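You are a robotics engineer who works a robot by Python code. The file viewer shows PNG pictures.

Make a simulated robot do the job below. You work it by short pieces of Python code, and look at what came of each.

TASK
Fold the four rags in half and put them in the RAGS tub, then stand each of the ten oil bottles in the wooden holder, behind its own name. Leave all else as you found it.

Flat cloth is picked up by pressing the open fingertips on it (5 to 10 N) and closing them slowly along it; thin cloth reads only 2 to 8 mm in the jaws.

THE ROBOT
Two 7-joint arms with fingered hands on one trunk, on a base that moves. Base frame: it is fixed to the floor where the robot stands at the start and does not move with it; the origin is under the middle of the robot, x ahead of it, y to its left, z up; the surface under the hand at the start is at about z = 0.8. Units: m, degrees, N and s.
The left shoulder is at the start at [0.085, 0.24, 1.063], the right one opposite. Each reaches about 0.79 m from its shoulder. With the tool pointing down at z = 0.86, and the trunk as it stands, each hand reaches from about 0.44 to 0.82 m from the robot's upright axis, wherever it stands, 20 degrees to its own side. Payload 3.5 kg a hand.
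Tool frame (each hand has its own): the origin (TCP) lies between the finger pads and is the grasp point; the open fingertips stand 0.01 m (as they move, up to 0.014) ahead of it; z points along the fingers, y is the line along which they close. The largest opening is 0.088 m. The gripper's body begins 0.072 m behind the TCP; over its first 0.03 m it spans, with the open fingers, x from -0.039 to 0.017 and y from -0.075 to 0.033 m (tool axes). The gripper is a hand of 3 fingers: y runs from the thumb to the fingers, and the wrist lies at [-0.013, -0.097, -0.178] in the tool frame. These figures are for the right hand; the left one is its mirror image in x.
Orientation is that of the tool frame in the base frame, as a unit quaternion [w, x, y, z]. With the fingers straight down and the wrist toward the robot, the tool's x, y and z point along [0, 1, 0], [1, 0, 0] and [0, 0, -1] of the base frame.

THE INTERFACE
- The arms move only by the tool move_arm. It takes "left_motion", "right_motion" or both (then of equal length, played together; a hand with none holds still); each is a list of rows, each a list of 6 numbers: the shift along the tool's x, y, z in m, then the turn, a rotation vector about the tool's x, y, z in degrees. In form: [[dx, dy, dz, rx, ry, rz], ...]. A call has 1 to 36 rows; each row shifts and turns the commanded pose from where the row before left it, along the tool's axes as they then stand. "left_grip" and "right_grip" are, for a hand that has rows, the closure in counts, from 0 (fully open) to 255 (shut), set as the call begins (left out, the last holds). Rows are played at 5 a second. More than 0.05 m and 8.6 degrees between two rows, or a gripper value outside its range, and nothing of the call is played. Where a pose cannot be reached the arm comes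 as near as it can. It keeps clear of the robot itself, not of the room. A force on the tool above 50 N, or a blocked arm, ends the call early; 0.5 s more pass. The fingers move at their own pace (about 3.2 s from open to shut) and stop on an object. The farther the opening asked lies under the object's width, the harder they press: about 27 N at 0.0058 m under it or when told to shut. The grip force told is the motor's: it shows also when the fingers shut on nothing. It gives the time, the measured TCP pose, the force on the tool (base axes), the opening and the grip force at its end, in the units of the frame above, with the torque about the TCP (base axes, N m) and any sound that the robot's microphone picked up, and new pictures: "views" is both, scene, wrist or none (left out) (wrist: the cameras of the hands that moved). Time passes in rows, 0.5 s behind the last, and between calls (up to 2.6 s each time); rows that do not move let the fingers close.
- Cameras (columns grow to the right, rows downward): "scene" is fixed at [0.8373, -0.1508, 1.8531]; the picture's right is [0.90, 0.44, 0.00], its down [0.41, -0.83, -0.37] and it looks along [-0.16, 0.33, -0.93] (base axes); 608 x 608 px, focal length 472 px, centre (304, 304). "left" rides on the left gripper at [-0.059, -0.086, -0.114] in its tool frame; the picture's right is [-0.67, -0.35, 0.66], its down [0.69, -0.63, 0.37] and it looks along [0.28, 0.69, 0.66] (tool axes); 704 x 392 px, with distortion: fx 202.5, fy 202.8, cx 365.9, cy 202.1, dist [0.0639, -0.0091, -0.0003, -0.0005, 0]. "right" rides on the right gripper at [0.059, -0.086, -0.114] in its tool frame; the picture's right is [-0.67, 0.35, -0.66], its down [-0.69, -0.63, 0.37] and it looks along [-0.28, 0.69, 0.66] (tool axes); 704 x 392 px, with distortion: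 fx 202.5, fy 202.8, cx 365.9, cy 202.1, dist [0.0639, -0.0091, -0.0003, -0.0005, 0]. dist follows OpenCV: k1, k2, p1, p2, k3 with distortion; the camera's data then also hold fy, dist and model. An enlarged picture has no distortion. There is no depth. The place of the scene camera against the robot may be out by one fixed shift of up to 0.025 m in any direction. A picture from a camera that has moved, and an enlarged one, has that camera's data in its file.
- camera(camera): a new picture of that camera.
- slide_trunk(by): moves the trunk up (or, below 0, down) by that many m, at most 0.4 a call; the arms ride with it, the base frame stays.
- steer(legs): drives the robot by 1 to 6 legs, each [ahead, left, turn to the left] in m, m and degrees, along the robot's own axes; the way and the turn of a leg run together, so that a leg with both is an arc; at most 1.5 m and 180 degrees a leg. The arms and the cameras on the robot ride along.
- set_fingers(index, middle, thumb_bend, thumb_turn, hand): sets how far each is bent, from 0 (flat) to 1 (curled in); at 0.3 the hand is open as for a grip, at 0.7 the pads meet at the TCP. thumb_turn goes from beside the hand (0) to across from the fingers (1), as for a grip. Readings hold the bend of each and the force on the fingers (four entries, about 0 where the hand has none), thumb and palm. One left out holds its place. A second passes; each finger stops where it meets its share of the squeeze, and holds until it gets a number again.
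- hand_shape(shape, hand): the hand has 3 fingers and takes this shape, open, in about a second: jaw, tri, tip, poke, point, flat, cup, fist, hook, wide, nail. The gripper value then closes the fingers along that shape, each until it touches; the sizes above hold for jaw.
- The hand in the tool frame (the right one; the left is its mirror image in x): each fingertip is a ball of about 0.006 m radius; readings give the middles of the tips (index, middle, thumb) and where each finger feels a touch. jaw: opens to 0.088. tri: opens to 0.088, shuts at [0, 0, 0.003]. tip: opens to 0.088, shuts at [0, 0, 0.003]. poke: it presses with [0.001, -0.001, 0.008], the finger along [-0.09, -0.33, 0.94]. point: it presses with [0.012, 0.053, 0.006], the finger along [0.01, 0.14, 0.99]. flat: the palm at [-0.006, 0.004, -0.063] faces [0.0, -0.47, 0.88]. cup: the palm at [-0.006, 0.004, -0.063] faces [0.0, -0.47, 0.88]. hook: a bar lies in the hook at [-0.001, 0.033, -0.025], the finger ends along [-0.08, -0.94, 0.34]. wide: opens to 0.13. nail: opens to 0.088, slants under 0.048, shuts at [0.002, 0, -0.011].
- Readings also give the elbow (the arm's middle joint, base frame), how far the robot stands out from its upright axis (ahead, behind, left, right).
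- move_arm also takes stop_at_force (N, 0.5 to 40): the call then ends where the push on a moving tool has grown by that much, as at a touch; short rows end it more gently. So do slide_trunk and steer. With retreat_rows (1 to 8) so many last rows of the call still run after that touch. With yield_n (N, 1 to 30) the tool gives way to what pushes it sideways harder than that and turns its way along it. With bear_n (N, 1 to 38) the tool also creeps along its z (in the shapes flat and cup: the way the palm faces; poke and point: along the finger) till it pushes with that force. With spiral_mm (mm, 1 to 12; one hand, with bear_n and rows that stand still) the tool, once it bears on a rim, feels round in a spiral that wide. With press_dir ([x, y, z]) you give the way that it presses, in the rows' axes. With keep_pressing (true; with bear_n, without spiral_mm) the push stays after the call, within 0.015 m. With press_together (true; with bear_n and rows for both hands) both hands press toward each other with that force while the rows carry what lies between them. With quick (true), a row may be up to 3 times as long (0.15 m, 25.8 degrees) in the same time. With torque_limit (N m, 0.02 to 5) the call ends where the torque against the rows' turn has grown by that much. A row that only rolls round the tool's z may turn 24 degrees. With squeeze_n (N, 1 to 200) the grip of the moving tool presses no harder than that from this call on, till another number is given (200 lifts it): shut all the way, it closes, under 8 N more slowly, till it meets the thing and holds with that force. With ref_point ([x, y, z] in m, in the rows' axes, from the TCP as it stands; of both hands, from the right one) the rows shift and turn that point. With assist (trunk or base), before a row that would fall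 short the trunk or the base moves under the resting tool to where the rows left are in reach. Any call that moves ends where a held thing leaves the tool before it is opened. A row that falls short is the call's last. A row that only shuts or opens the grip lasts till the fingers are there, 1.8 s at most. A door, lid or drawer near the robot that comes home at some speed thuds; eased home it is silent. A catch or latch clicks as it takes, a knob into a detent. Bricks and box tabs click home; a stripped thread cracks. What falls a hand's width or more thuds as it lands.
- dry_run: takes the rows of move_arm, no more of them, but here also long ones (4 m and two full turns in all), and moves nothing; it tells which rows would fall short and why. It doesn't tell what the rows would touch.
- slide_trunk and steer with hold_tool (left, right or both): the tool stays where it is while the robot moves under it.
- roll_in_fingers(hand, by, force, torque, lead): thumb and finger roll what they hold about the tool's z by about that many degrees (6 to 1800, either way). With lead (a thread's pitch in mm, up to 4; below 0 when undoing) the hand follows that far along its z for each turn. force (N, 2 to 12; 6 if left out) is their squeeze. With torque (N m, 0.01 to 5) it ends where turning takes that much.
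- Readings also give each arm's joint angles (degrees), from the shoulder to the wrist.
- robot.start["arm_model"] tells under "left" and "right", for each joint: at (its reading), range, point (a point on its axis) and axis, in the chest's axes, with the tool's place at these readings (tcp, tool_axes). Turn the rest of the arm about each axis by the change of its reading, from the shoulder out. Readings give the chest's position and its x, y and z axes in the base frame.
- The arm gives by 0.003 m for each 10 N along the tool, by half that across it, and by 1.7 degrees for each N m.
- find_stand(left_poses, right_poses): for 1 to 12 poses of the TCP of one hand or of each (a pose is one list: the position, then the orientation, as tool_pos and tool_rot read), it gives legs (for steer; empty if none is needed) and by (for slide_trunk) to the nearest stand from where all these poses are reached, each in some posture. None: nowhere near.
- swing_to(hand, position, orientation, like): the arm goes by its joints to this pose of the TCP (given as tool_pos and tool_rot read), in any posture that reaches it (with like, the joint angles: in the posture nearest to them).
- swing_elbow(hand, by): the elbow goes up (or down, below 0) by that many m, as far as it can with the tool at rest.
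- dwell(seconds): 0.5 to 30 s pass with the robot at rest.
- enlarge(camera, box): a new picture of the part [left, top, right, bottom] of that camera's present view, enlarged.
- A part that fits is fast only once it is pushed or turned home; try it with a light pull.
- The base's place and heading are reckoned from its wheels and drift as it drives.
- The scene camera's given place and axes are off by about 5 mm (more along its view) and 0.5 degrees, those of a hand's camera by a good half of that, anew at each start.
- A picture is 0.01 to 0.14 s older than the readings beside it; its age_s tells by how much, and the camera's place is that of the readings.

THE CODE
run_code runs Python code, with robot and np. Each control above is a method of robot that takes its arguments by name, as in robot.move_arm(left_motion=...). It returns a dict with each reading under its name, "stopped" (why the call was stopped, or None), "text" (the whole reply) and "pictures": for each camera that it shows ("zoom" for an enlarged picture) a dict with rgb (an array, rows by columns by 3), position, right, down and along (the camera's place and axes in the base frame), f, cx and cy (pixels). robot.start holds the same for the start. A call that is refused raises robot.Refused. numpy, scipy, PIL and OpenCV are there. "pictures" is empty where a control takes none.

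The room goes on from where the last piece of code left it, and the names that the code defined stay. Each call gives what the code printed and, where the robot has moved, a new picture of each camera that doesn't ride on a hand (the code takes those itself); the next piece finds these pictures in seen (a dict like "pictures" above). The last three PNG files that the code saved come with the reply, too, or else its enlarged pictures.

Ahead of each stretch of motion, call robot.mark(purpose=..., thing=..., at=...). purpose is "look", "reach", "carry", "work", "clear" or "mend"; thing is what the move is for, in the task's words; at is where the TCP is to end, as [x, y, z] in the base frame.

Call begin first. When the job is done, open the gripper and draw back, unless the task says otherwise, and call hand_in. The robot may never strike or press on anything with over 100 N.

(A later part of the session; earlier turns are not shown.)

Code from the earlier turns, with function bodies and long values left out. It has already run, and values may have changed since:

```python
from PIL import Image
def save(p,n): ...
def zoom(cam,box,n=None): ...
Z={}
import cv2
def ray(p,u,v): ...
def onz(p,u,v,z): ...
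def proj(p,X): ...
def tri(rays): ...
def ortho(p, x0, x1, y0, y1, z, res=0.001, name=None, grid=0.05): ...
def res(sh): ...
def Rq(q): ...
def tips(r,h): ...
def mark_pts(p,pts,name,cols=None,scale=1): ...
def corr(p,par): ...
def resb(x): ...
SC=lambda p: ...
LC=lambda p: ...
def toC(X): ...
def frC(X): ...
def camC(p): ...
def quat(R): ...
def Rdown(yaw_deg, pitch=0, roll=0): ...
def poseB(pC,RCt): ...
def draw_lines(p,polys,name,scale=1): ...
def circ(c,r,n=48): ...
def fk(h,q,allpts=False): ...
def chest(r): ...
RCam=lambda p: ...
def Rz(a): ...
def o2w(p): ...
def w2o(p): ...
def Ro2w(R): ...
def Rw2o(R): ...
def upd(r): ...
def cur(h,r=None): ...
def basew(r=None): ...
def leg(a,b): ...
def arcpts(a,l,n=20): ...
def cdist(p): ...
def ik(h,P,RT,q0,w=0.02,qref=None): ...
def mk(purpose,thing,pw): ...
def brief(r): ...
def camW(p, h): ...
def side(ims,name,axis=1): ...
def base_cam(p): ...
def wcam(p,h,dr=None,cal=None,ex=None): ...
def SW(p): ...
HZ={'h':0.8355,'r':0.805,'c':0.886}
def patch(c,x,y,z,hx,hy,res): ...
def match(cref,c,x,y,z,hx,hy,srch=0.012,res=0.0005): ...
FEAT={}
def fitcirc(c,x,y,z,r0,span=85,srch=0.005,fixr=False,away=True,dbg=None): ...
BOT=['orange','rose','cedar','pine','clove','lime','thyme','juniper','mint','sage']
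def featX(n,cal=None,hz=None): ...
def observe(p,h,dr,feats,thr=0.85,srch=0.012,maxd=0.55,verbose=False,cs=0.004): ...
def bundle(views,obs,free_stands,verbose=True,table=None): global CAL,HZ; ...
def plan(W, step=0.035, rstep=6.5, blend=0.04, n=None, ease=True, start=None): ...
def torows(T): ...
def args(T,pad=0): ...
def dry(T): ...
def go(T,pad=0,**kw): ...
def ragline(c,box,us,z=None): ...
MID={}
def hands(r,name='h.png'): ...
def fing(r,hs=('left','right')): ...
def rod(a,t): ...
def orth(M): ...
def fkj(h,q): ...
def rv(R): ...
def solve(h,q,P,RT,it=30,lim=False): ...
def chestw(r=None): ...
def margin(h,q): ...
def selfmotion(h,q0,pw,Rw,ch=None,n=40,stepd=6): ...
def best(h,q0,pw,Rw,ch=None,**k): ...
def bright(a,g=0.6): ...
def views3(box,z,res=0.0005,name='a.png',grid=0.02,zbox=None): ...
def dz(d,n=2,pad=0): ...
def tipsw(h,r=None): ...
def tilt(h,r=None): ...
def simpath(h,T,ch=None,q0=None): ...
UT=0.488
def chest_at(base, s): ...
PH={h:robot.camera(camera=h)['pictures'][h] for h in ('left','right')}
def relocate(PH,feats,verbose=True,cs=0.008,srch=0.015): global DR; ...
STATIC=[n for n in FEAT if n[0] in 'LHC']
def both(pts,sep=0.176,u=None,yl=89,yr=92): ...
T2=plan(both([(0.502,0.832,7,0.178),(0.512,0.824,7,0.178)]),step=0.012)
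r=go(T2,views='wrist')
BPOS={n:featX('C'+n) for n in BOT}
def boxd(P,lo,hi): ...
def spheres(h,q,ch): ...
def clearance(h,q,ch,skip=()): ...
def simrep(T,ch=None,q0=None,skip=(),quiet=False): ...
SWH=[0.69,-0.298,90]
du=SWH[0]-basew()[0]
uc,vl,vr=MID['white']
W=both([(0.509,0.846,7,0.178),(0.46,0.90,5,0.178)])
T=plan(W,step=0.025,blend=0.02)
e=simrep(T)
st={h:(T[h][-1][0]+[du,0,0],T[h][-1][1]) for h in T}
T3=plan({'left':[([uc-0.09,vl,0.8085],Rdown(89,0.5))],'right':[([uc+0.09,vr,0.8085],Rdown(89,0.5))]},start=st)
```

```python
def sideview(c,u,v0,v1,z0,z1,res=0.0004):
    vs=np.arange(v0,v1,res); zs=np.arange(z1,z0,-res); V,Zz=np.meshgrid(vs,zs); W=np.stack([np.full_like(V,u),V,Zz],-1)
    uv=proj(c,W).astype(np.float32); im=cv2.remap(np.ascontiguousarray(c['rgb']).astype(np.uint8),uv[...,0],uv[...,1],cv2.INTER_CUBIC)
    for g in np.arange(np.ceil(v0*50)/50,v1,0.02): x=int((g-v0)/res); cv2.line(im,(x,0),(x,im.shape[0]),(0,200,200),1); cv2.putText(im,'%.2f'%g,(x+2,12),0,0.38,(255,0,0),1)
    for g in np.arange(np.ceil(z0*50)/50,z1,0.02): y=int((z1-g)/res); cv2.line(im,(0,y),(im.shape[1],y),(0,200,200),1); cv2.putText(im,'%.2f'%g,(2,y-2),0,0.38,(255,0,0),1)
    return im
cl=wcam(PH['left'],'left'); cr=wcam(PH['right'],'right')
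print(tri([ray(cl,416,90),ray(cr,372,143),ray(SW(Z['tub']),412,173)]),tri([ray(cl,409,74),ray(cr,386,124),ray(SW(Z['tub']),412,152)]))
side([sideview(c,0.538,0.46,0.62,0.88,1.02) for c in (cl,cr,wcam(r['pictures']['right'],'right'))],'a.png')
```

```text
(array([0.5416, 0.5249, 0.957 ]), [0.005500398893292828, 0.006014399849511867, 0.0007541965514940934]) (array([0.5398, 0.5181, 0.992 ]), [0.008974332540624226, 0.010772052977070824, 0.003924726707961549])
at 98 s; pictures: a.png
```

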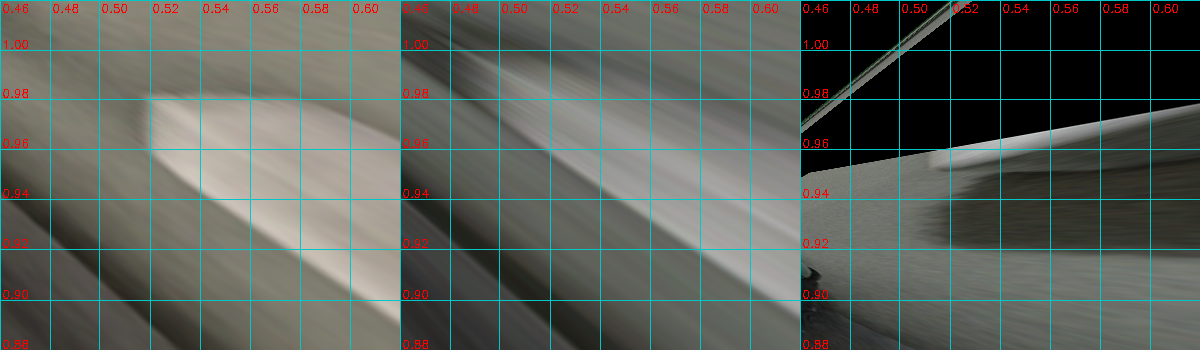

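```python
import inspect
def clearance(h,q,ch,skip=()):
    S=spheres(h,q,ch); C=np.array([s[0] for s in S]); Rr=np.array([s[1] for s in S]); out={}
    obs={'table':([0.307,-0.05,0.7],[1.237,0.565,0.801]),'holder':([0.344,-0.02,0.8],[0.645,0.124,0.833]),'sill':([-0.3,0.517,0.948],[0.545,0.7,0.985]),
         'wall':([-1,0.59,0],[2,0.7,2]),'rwall':([1.34,-2,0],[1.5,1,2]),'rail':([1.26,-0.38,1.05],[1.35,0.42,1.10]),'cabinet':([0.87,-1.3,0],[1.35,-0.6,0.9]),
         'rimF':([0.325,0.356,0.8],[0.65,0.364,0.854]),'rimB':([0.325,0.552,0.8],[0.65,0.56,0.854]),'rimL':([0.325,0.356,0.8],[0.333,0.56,0.854]),'rimR':([0.642,0.356,0.8],[0.65,0.56,0.854])}
    for n,p in BPOS.items():
        if n not in skip: obs[n]=(p-[0.013,0.013,0.08],p+[0.013,0.013,0])
    for n,(lo,hi) in obs.items():
        d=boxd(C,lo,hi)-Rr; i=d.argmin(); out[n]=(d[i],S[i][2])
    return out
W=both([(0.509,0.842,7,0.178),(0.455,0.89,5,0.178)])
W['left'].append(([uc-0.09-du,vl,0.93],Rdown(89,0.5))); W['right'].append(([uc+0.09-du,vr,0.93],Rdown(89,0.5)))
T=plan(W,step=0.02,blend=0.015)
for h in T: T[h]=[T[h][0]]*2+T[h]
simrep(T)
mk('clear','green rag',T['right'][-1][0])
r=go(T,left_grip=190,right_grip=190,views='wrist'); hands(r)
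zoom('scene',[210,150,390,330],'b.png');
```

```text
left q [ 103.   20.  -45.   62.   76. -110.   87.] margin 34.8 j4 err 0.0 elb [0.2994 0.1334 1.0076] [('sill', 0.01, 'knuckle'), ('rimB', 0.028, 'knuckle'), ('orange', 0.043, 'fore')]
right q [ 107.   66.  -73.   88. -132.   83. -152.] margin 15.3 j7 err 0.0 elb [0.9089 0.0727 1.0787] [('sill', 0.024, 'knuckle'), ('rimB', 0.028, 'knuckle'), ('rimR', 0.048, 'palm')]
t 103.3 stopped None base [ 0.5009 -0.2958 90.263 ] travel [-0.104, 0.35]
  left [0.5293 0.3927 0.9295] F [0.8, -0.1, 1.2] w 0.024 gf 0.1 elb [0.2956 0.1322 1.006 ]
  right [0.7095 0.3861 0.9309] F [0.1, 0.0, 1.2] w 0.0225 gf 0.2 elb [0.9095 0.0705 1.079 ]
at 103 s; pictures: scene, h.png, b.png
```

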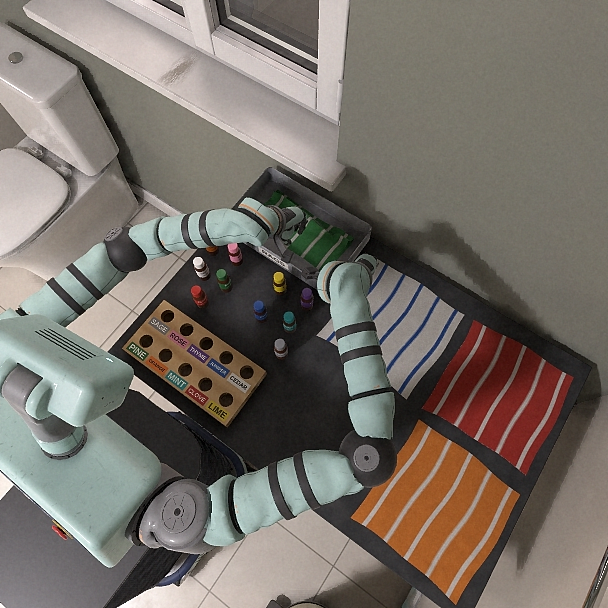

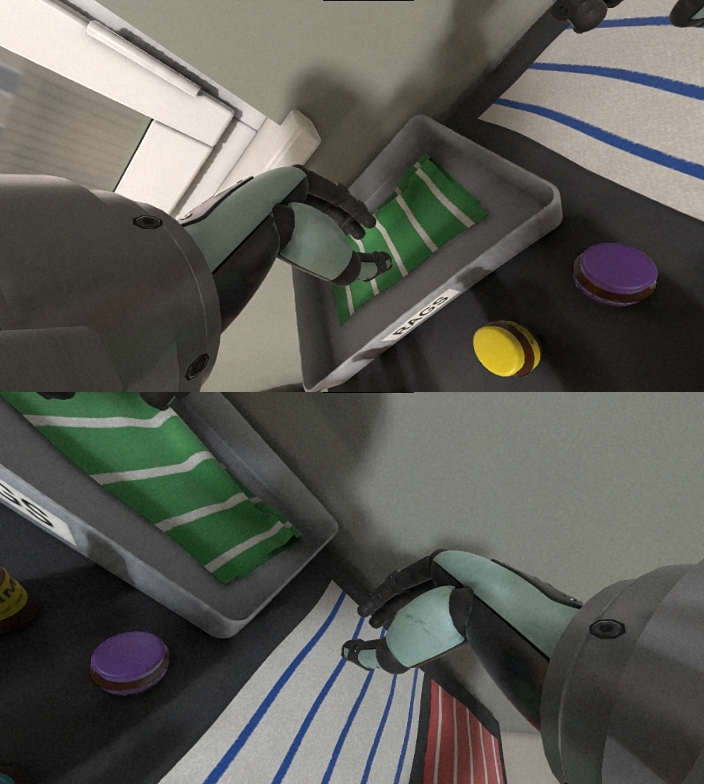

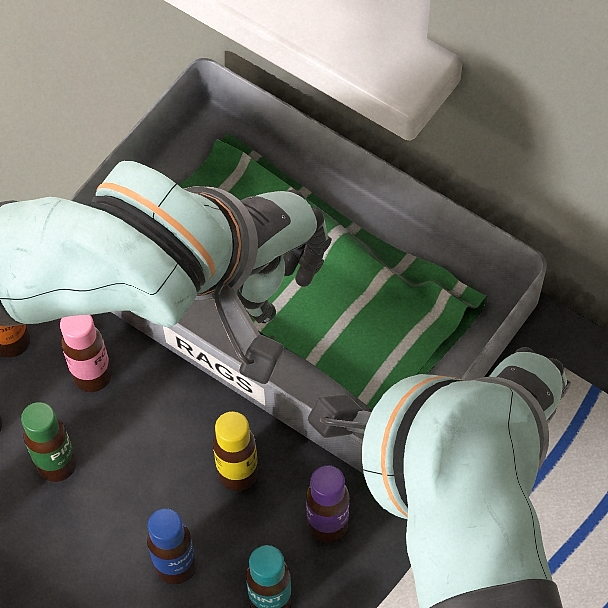

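```python
cs=views3((0.33,0.65,0.38,0.56),0.806,0.0006)
zr=zoom('right',[90,0,330,220]); zl=zoom('left',[370,130,520,280])
side([bright(zr['rgb'],0.7),bright(zl['rgb'],0.7)],'b.png',0)
zs=zoom('scene',[295,205,365,275]); Image.fromarray(bright(zs['rgb'],0.7)).save('c.png')
```

```text
at 103 s; pictures: a.png, b.png, c.png
```

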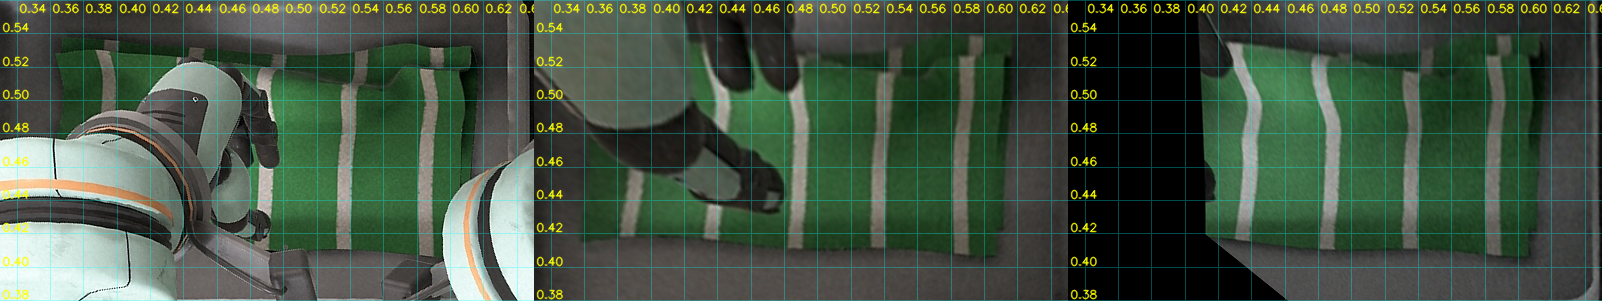

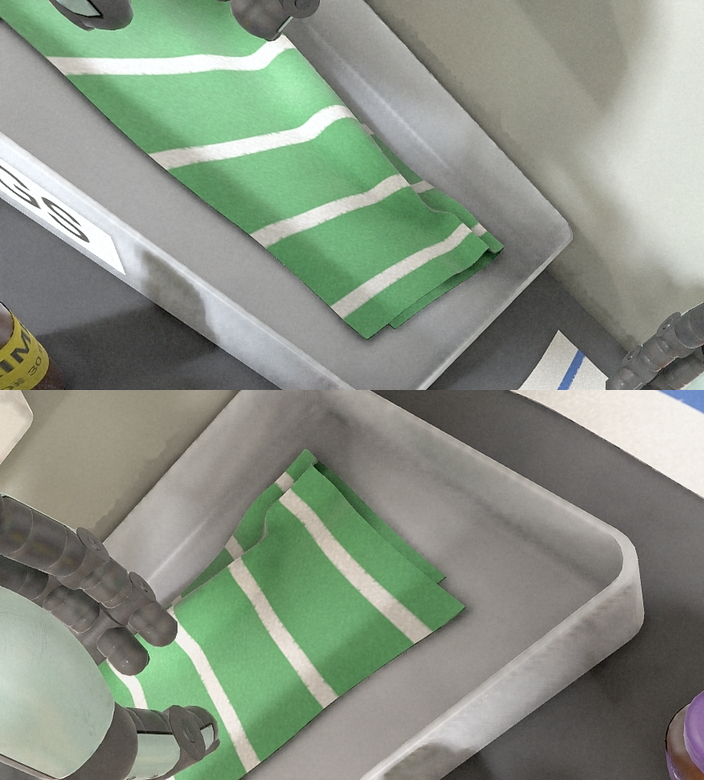

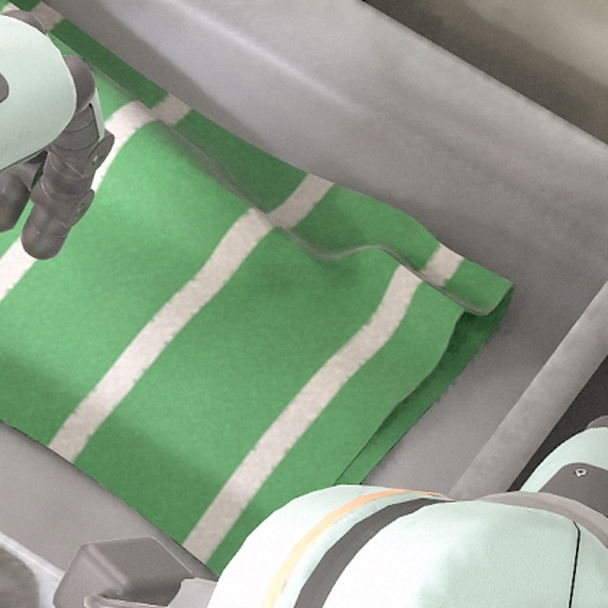

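```python
mk('reach','white rag',[uc+0.09,vr,0.81])
r=upd(robot.steer(legs=[leg(basew(),SWH)])); brief(r)
def shots(): return {h:robot.camera(camera=h)['pictures'][h] for h in ('left','right')}
PH=shots(); side([PH[h]['rgb'] for h in PH],'h.png',0)
HZ['r']=0.8025
ob=relocate(PH,STATIC+[n for n in FEAT if n[0]=='R' and 'green' not in n]); print(basew(),cur('left')[0],cur('right')[0])
cs=views3((0.66,0.97,0.24,0.54),0.8025,0.0006)
```

```text
t 105.5 stopped None base [ 0.6908 -0.2974 89.763 ] travel [-0.104, 0.351]
  left [0.722  0.3889 0.9302] F [-0.4, 0.9, 1.9] w 0.024 gf 0.1 elb [0.4878 0.1304 1.006 ]
  right [0.9019 0.381  0.9309] F [1.6, -1.2, 2.5] w 0.0225 gf 0.1 elb [1.1004 0.0644 1.079 ]
relocate {'left': ['Rwhite2', 'Rwhite3', 'Rred3'], 'right': ['Rwhite2', 'Rwhite3', 'Rred2']} DR [-0.0032  0.0005  0.763 ] -> [-0.0063  0.0014  0.644 ] res 0.68 0.26
[ 0.687 -0.298 89.644] [0.7196 0.3883 0.9302] [0.8995 0.38   0.9309]
at 105 s; pictures: scene, h.png, a.png
```

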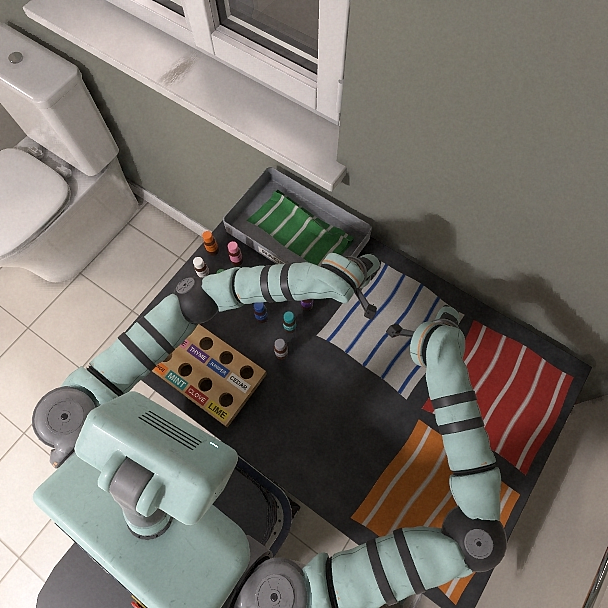

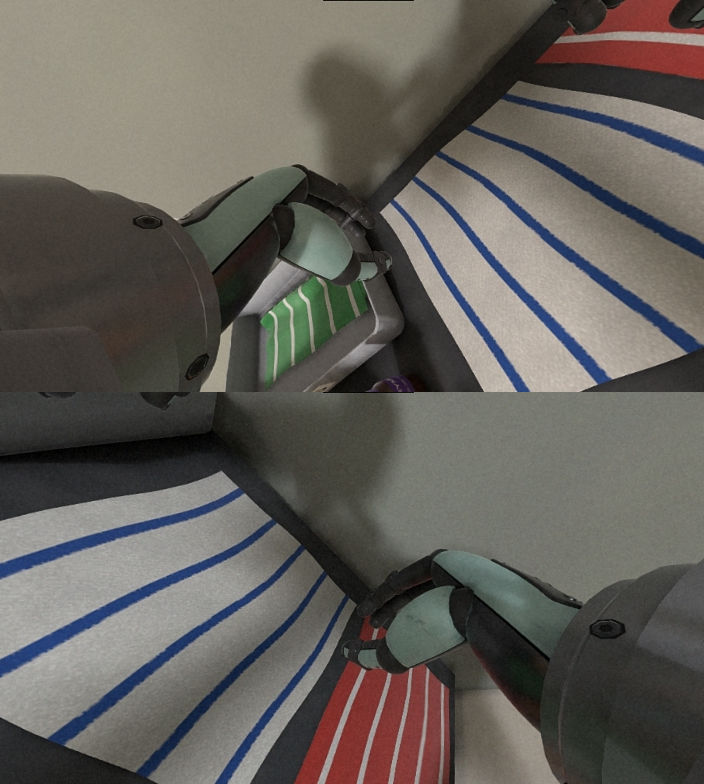

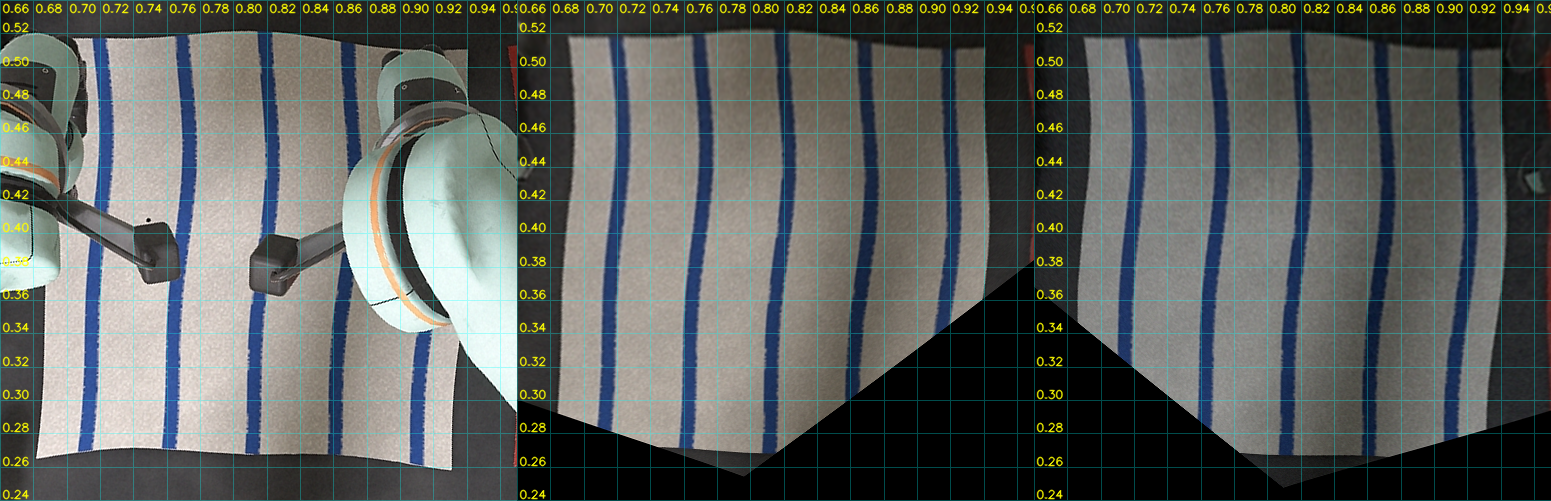

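```python
def pinch_down(pl,pr,yl,yr,zc=0.8085,go_=True,n=None):
    RL=Rdown(yl,0.4); RR=Rdown(yr,0.4)
    T=plan({'left':[([pl[0],pl[1],0.85],RL),([pl[0],pl[1],0.818],RL)],'right':[([pr[0],pr[1],0.85],RR),([pr[0],pr[1],0.818],RR)]},step=0.025,blend=0.02,n=n)
    for h,p,R in (('left',pl,RL),('right',pr,RR)):
        T[h]+= [(np.array([p[0],p[1],z]),R) for z in (0.8135,0.8105,zc,zc)]
    return T
T=pinch_down((0.7255,0.3925),(0.9055,0.385),88,88)
simrep(T); 
r=go(T,left_grip=133,right_grip=133,views='wrist'); fing(r); hands(r)
for h in ('left','right'): print(h,tipsw(h),tilt(h),r[h+'_moment'])
```

```text
left q [ 93.  18. -52.  62.  64. -95.  85.] margin 40.6 j2 err 0.0 elb [0.4829 0.1229 0.9448] [('juniper', 0.027, 'fore'), ('mint', 0.03, 'fore'), ('sage', 0.034, 'fore')]
right q [  94.   63.  -75.   89. -140.   71. -141.] margin 20.2 j7 err 0.0 elb [1.1011 0.0703 1.0186] [('table', 0.049, 'knuckle'), ('rail', 0.102, 'fore'), ('wall', 0.172, 'knuckle')]
t 108.1 stopped None base [ 0.6869 -0.298  89.644 ] travel [-0.104, 0.351]
  left [0.7257 0.3925 0.8105] F [-0.3, 1.2, 6.3] w 0.042 gf 0.1 elb [0.4825 0.1207 0.943 ]
  right [0.9058 0.3849 0.8105] F [1.9, 0.0, 5.0] w 0.0411 gf 0.0 elb [1.1005 0.0686 1.021 ]
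  left ff [0.0, 0.0, 0.0, 0.0, 0.0, 0.1] tips [[-0.0043, 0.0273, 0.0026], [0.0099, 0.0271, 0.003], [-0.0003, -0.027, 0.0021]]
  right ff [0.0, 0.1, 0.0, 0.0, 0.0, 0.1] tips [[0.0048, 0.0269, 0.003], [-0.0089, 0.0269, 0.004], [0.0001, -0.0274, 0.003]]
left [[0.7308 0.4197 0.8081]
 [0.7166 0.4199 0.8076]
 [0.7252 0.3655 0.8082]] [88.2524  0.3651 -0.1933] [-0.11, 0.13, 0.19]
right [[0.902  0.412  0.8077]
 [0.9156 0.4115 0.8067]
 [0.9047 0.3575 0.8073]] [87.9106  0.3656 -0.1921] [-0.04, 0.24, 0.13]
at 108 s; pictures: scene, h.png
```

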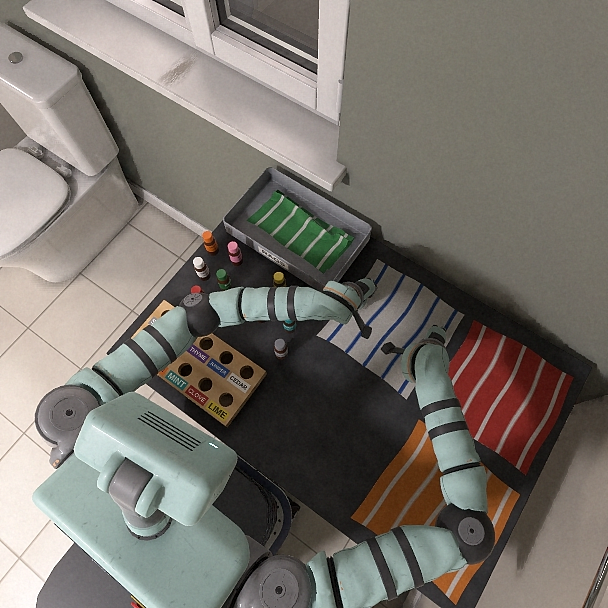

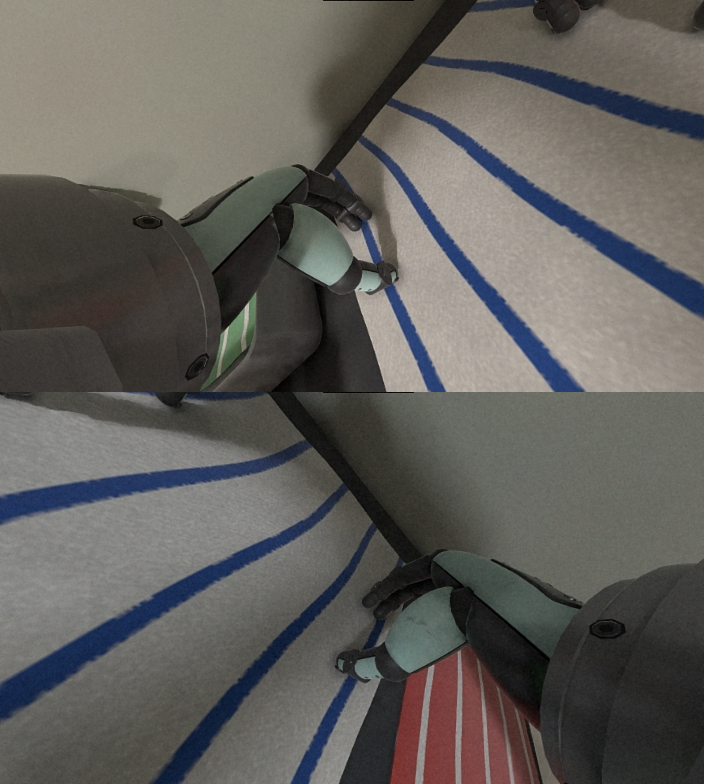

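```python
def pinch_close(name):
    mk('work',name,cur('right')[0])
    rows=[[0,0,0.001,-0.4,0,0]]+[[0.]*6]*3
    r=upd(robot.move_arm(left_motion=rows,right_motion=rows,left_grip=180,right_grip=180,bear_n=10,squeeze_n=200,views='wrist')); brief(r); fing(r); hands(r)
    zl=zoom('left',[335,210,425,280]); zr=zoom('right',[320,205,410,275]); side([bright(zl['rgb'],0.8),bright(zr['rgb'],0.8)],'b.png',0)
    return r
r=pinch_close('white rag')
cs=views3((0.66,0.97,0.24,0.54),0.8025,0.0006)
```

```text
t 109.8 stopped stopped in row 4 (left hand): the held thing left the tool; the commanded pose is now the measured one base [ 0.6869 -0.2979 89.644 ] travel [-0.104, 0.351]
  left [0.7259 0.3928 0.8103] F [-0.5, -0.3, 7.4] w 0.0234 gf 0.0 elb [0.4825 0.1207 0.943 ]
  right [0.9046 0.3856 0.8091] F [0.5, 0.9, 3.0] w 0.0117 gf 13.6 elb [1.1005 0.0686 1.02  ]
  left ff [0.0, 0.0, 0.0, 0.0, 0.0, 0.0] tips [[-0.0059, 0.02, 0.0031], [0.0087, 0.0184, 0.0033], [-0.0001, -0.0155, 0.0015]]
  right ff [0.0, 0.0, 0.0, 0.0, 0.1, 0.0] tips [[0.0036, 0.0056, 0.0021], [-0.0102, 0.0093, 0.0019], [0.0013, -0.0056, -0.0004]]
at 110 s; pictures: scene, h.png, b.png, a.png
```

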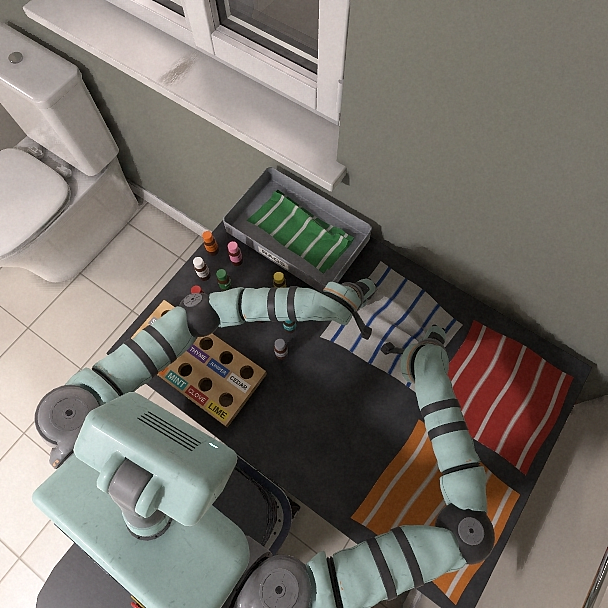

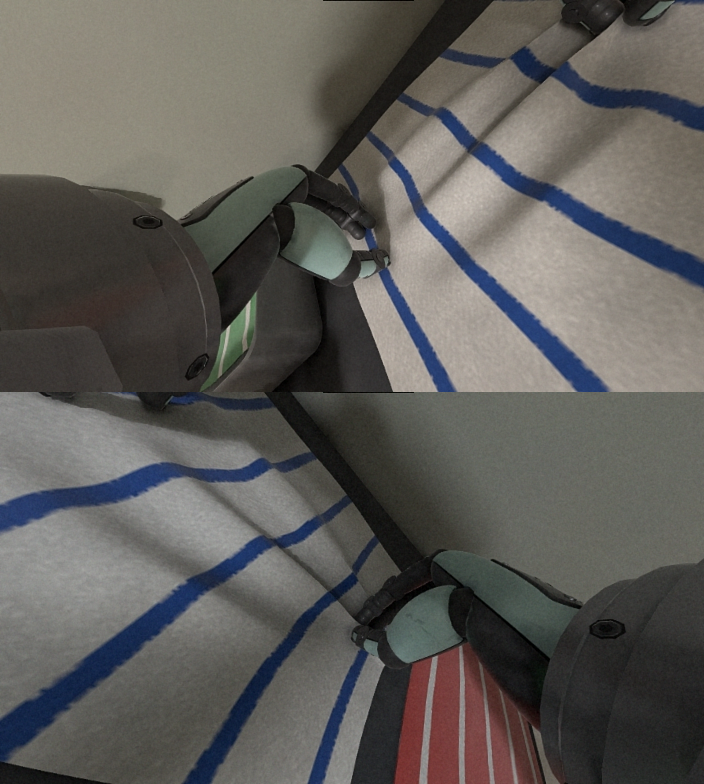

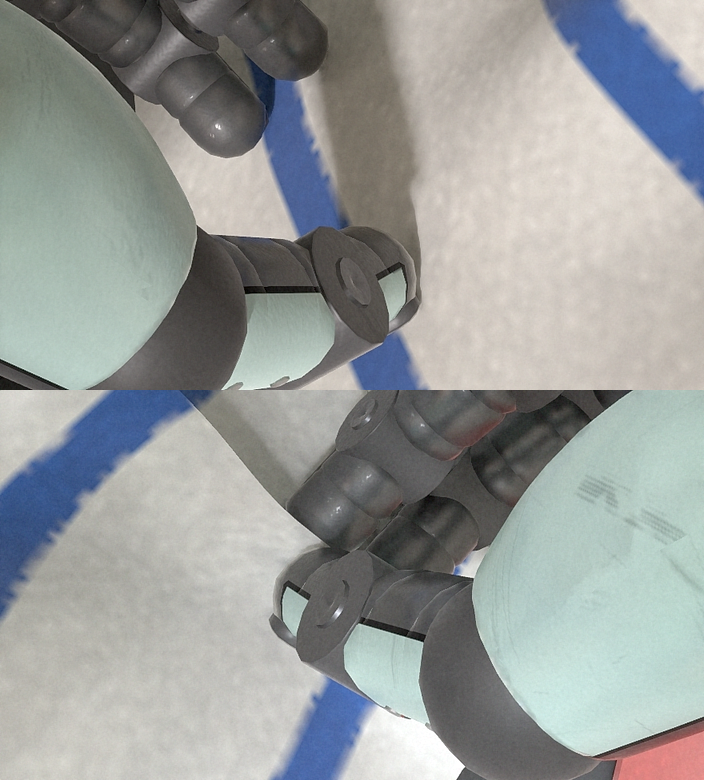

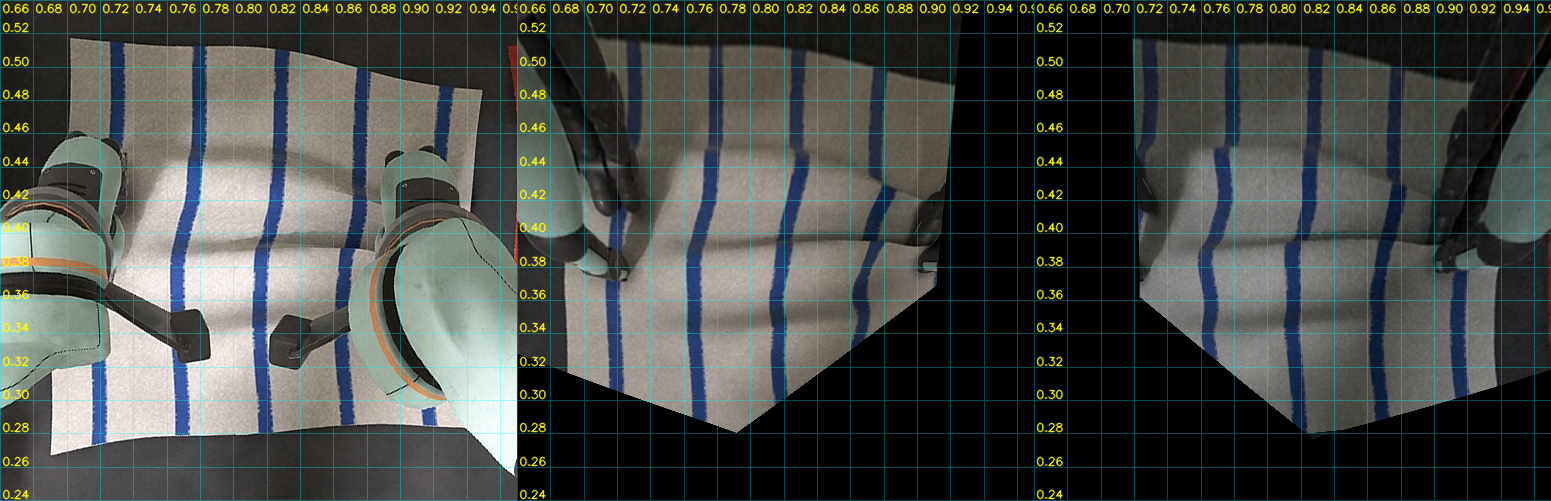

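```python
mk('mend','white rag',cur('left')[0]+[0,0,0.018])
rr=[[0,0,-d,0,0,0] for d in (0.0005,0.001,0.001,0.001,0.0015,0.002,0.003,0.003)]
rl=[[0,0,-d,0,0,0] for d in (0.005,0.005,0.004,0.002,0.001,0.001,0,0)]
r=upd(robot.move_arm(left_motion=rl,right_motion=rr,left_grip=133,right_grip=255,squeeze_n=14,views='wrist')); brief(r); fing(r); hands(r)
zl=zoom('left',[320,180,480,320]); zr=zoom('right',[270,180,430,320]); side([bright(zl['rgb'],0.8),bright(zr['rgb'],0.8)],'b.png',0)
cs=views3((0.66,0.97,0.24,0.54),0.8025,0.0006)
```

```text
t 112.1 stopped None base [ 0.6869 -0.298  89.644 ] travel [-0.104, 0.351]
  left [0.7258 0.3928 0.8255] F [0.2, 0.8, 1.2] w 0.0429 gf 0.1 elb [0.4822 0.1226 0.949 ]
  right [0.9048 0.3855 0.8211] F [-1.1, -1.6, -1.5] w 0.003 gf 14.6 elb [1.1018 0.0668 1.027 ]
  left ff [0.0, 0.0, 0.1, 0.0, 0.1, 0.0] tips [[-0.0044, 0.0275, 0.0037], [0.0083, 0.0272, 0.0049], [0.0008, -0.0275, 0.0011]]
  right ff [0.0, 0.0, 0.0, 0.1, 0.0, 0.0] tips [[0.0067, 0.0036, 0.0019], [-0.01, 0.0043, 0.0018], [0.001, -0.0049, 0.0007]]
at 112 s; pictures: scene, h.png, b.png, a.png
```

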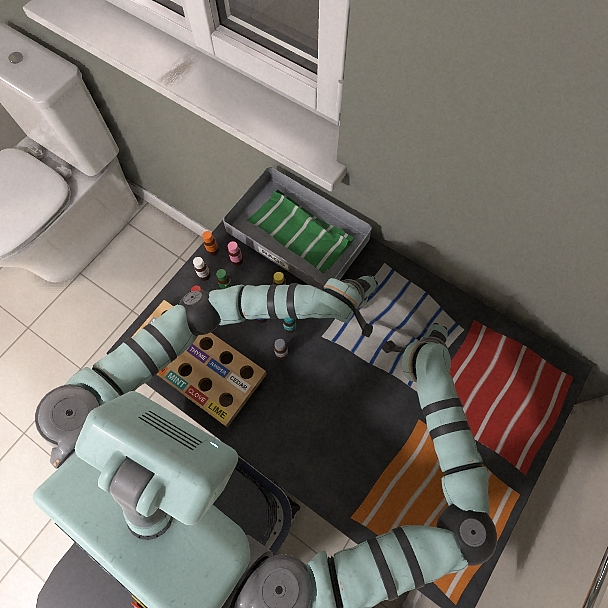

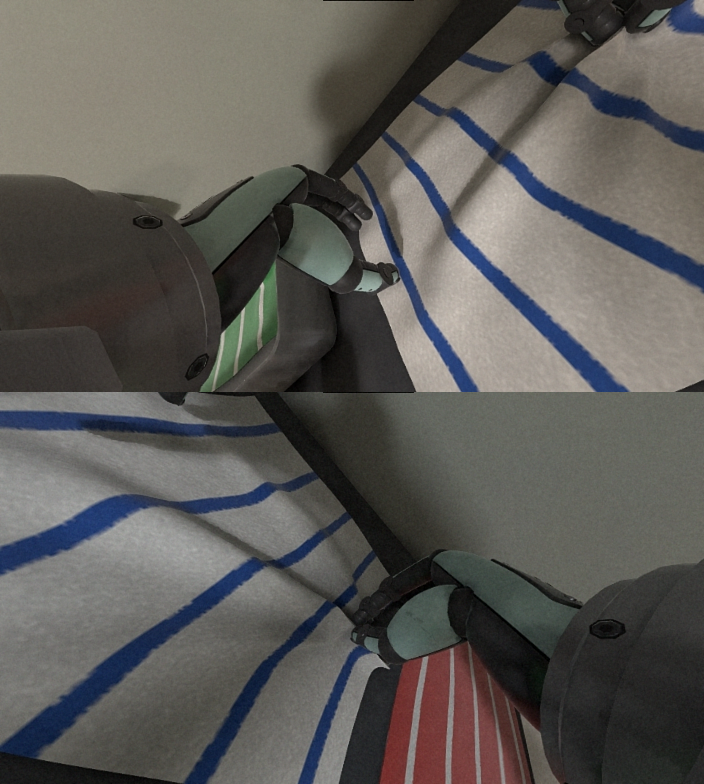

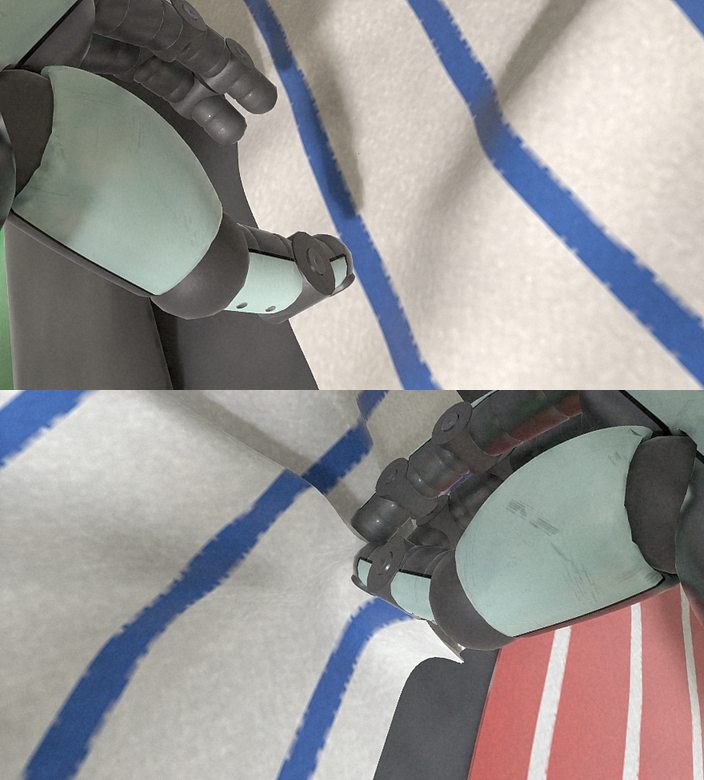

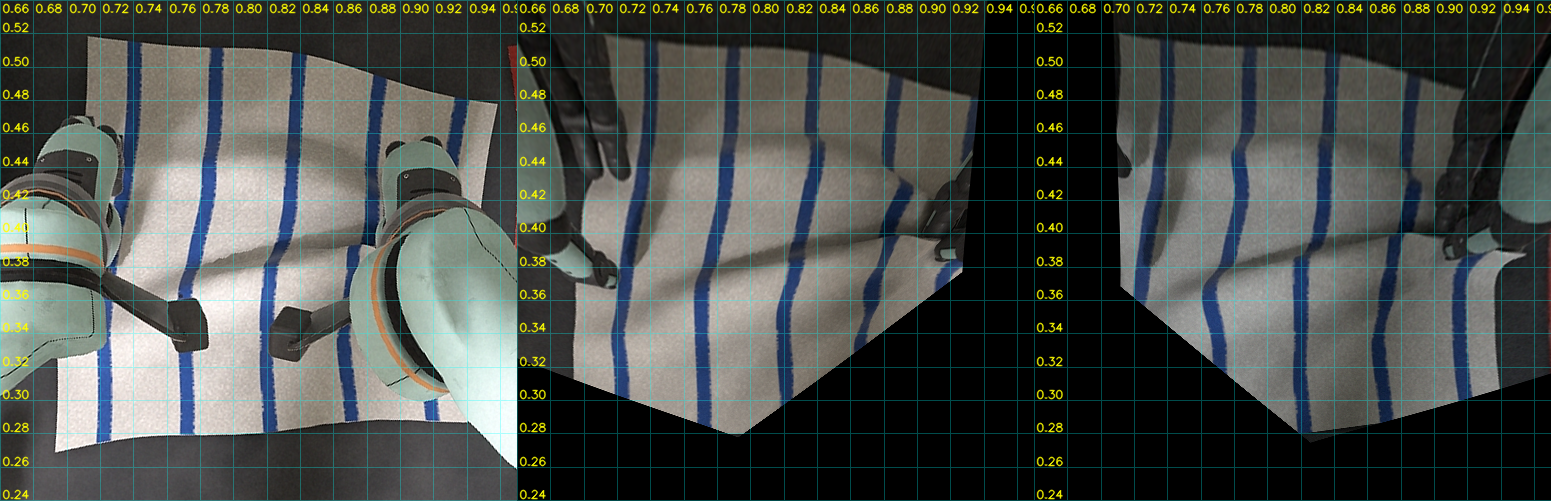

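```python
RL=Rdown(88,0.7); p=np.array([0.736,0.3945])
mk('mend','white rag',[p[0],p[1],0.81])
T={'left':[cur('left')]+[(np.array([p[0]-a,p[1],z]),RL) for a,z in ((0.005,0.8245),(0.001,0.822),(0,0.818),(0,0.8135),(0,0.8105),(0,0.808),(0,0.808))]}
r=go(T,left_grip=92,squeeze_n=200); fing(r,['left']); print(tipsw('left'),tilt('left'),r['left_moment'])
rows=[[0,0,0.001,0,0,0]]+[[0.]*6]*4
r=upd(robot.move_arm(left_motion=rows,left_grip=180,bear_n=10,views='wrist')); brief(r); fing(r); hands(r)
zl=zoom('left',[335,210,425,280]); zr=zoom('right',[90,0,250,90]); side([bright(zl['rgb'],0.8),bright(zr['rgb'],0.8)],'b.png',0)
cs=views3((0.66,0.97,0.24,0.54),0.8025,0.0006)
```

```text
t 113.8 stopped None base [ 0.6869 -0.298  89.644 ] travel [-0.104, 0.351]
  left [0.7364 0.3948 0.8106] F [0.6, 0.9, 8.7] w 0.0555 gf 0.0 elb [0.4948 0.1198 0.946 ]
  right [0.905  0.3851 0.8207] F [-0.8, -1.5, -1.6] w 0.0 gf 14.0 elb [1.1017 0.0678 1.026 ]
  left ff [0.0, 0.0, 0.1, 0.0, 0.0, 0.1] tips [[-0.0053, 0.0343, 0.0024], [0.0088, 0.0331, 0.003], [-0.0002, -0.0344, 0.002]]
[[0.7427 0.4289 0.8087]
 [0.7286 0.4282 0.8081]
 [0.7355 0.3604 0.8081]] [88.2505  0.7864  0.195 ] [-0.07, 0.06, 0.23]
t 115.3 stopped None base [ 0.6869 -0.298  89.644 ] travel [-0.104, 0.351]
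  left [0.7368 0.3945 0.8089] F [0.7, 0.2, 8.3] w 0.0159 gf 4.3 elb [0.4948 0.1198 0.945 ]
  right [0.905  0.3851 0.821 ] F [-0.5, -0.7, -0.6] w 0.0 gf 14.2 elb [1.1017 0.0678 1.026 ]
  left ff [0.0, 0.1, 0.0, 0.0, 0.0, 0.0] tips [[-0.0053, 0.009, 0.001], [0.0092, 0.0124, 0.0009], [-0.0015, -0.0049, -0.0014]]
  right ff [0.1, 0.0, 0.0, 0.0, 0.1, 0.0] tips [[0.0045, 0.0031, 0.0026], [-0.009, 0.0039, 0.0029], [-0.0008, -0.0058, 0.0016]]
at 116 s; pictures: scene, h.png, b.png, a.png
```

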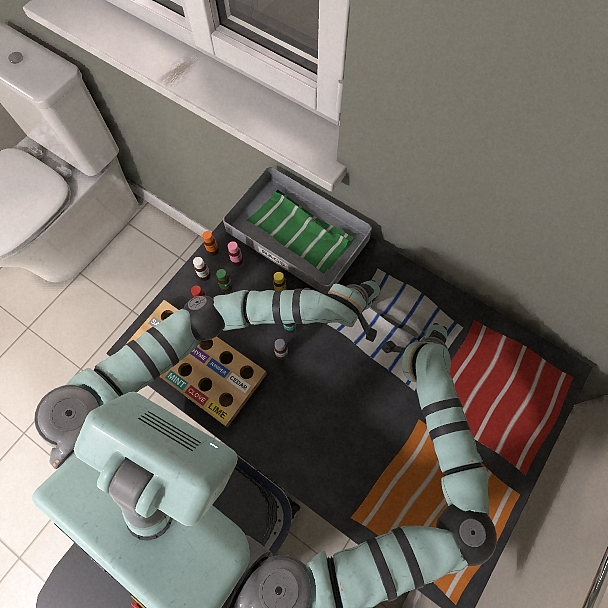

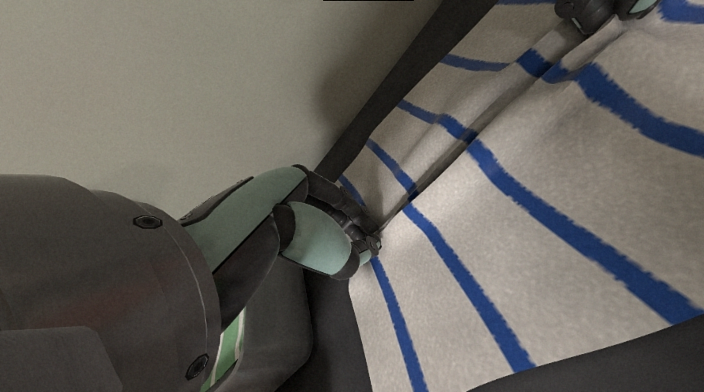

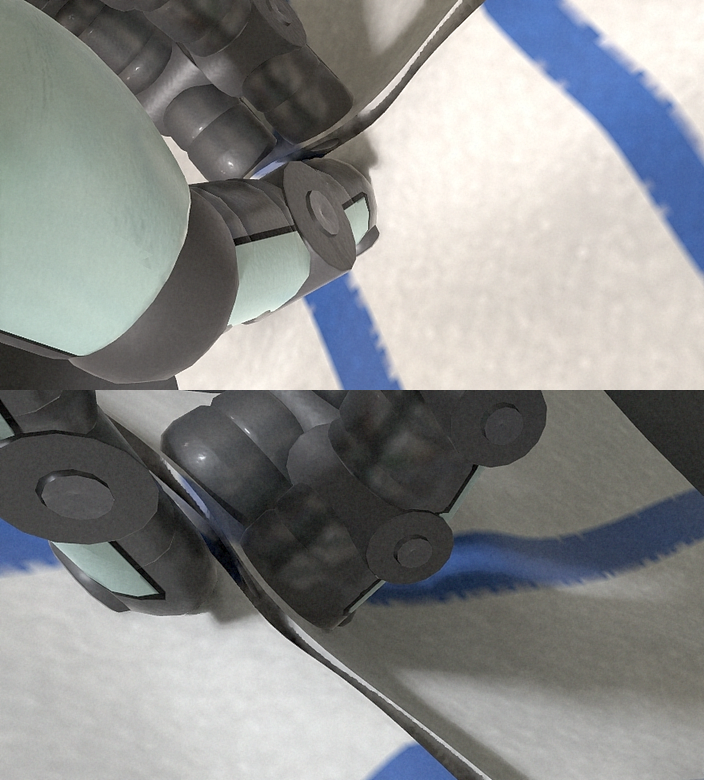

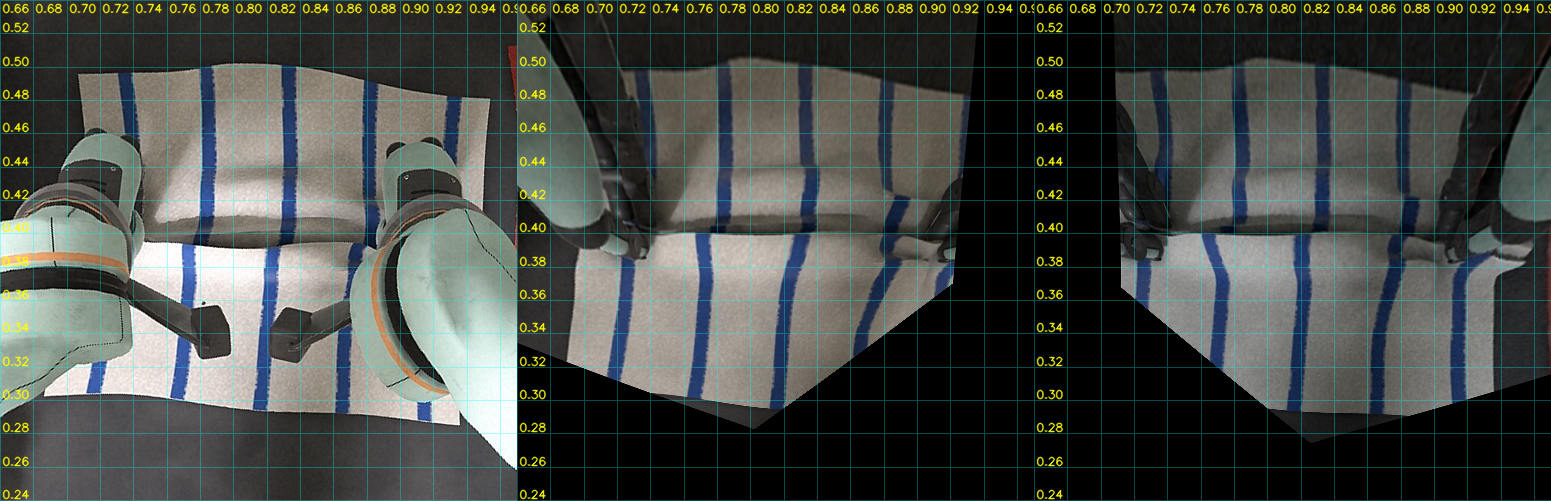

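```python
mk('carry','white rag',[UT+0.085,0.51,0.83])
rl=[[0,0,-d,0,0,0] for d in (0.0005,0.001,0.001,0.001,0.0015,0.003,0.006,0.009,0.011,0.010)]
rr=[[0,0,-d,0,0,0] for d in (0,0,0,0,0,0,0.002,0.008,0.011,0.010)]
r=upd(robot.move_arm(left_motion=rl,right_motion=rr,left_grip=255,right_grip=255,squeeze_n=14,views='wrist')); brief(r); fing(r); hands(r)
```

```text
t 118.3 stopped None base [ 0.6869 -0.298  89.644 ] travel [-0.104, 0.351]
  left [0.7357 0.3939 0.8501] F [0.7, 1.7, 0.4] w 0.003 gf 14.5 elb [0.4961 0.1241 0.963 ]
  right [0.9051 0.3856 0.852 ] F [-0.5, 0.2, -0.7] w 0.0 gf 14.5 elb [1.102  0.0658 1.042 ]
  left ff [0.0, 0.0, 0.0, 0.0, 0.0, 0.0] tips [[-0.0058, 0.0058, 0.003], [0.0089, 0.0083, 0.0028], [-0.0008, -0.0051, 0.0007]]
  right ff [0.1, 0.1, 0.0, 0.0, 0.0, 0.0] tips [[0.0045, 0.0031, 0.0026], [-0.009, 0.0039, 0.0029], [-0.0008, -0.0058, 0.0016]]
at 119 s; pictures: scene, h.png
```

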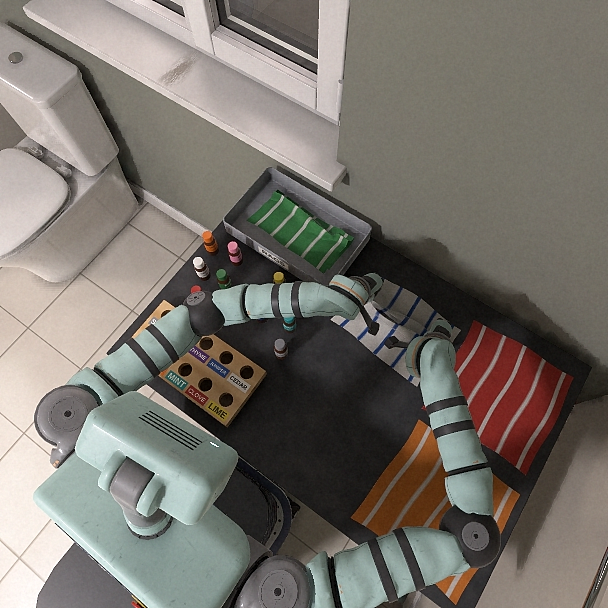

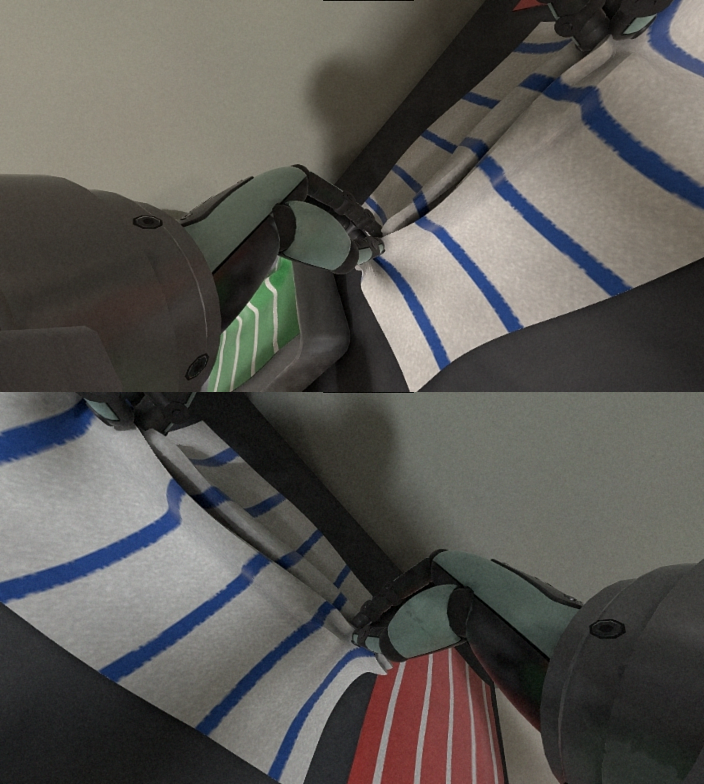

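```python
ST=[0.49,-0.297,90]; du=basew()[0]-ST[0]
W={'left':[([0.733,0.39,0.985],Rdown(89)),([UT+du-0.086,0.385,0.995],Rdown(89))],'right':[([0.905,0.386,0.985],Rdown(90)),([UT+du+0.086,0.385,0.995],Rdown(91))]}
T=plan(W,step=0.025,blend=0.04); simrep(T)
r=go(T,views='wrist'); fing(r); hands(r)
```

```text
left q [ 100.   35.  -34.   75.   88. -124.   86.] margin 38.8 j2 err 0.0 elb [0.4032 0.1292 1.0168] [('juniper', 0.051, 'fore'), ('sage', 0.058, 'fore'), ('mint', 0.058, 'fore')]
right q [ 121.   47.  -76.   75. -132.   92. -153.] margin 13.1 j7 err 0.0 elb [0.9987 0.104  1.118 ] [('table', 0.092, 'knuckle'), ('rail', 0.102, 'fore'), ('wall', 0.17, 'knuckle')]
t 122.3 stopped None base [ 0.6869 -0.298  89.644 ] travel [-0.104, 0.351]
  left [0.5995 0.3853 0.995 ] F [0.9, 0.1, 0.7] w 0.003 gf 13.8 elb [0.3991 0.1276 1.018 ]
  right [0.7708 0.3842 0.9944] F [0.0, 0.3, -0.3] w 0.0 gf 14.1 elb [1.0005 0.101  1.121 ]
  left ff [0.0, 0.0, 0.1, 0.1, 0.0, 0.0] tips [[-0.0058, 0.0058, 0.003], [0.0089, 0.0083, 0.0028], [-0.0008, -0.0051, 0.0007]]
  right ff [0.0, 0.0, 0.1, 0.1, 0.0, 0.0] tips [[0.0045, 0.0031, 0.0026], [-0.009, 0.0039, 0.0029], [-0.0015, -0.0059, 0.0028]]
at 122 s; pictures: scene, h.png
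```

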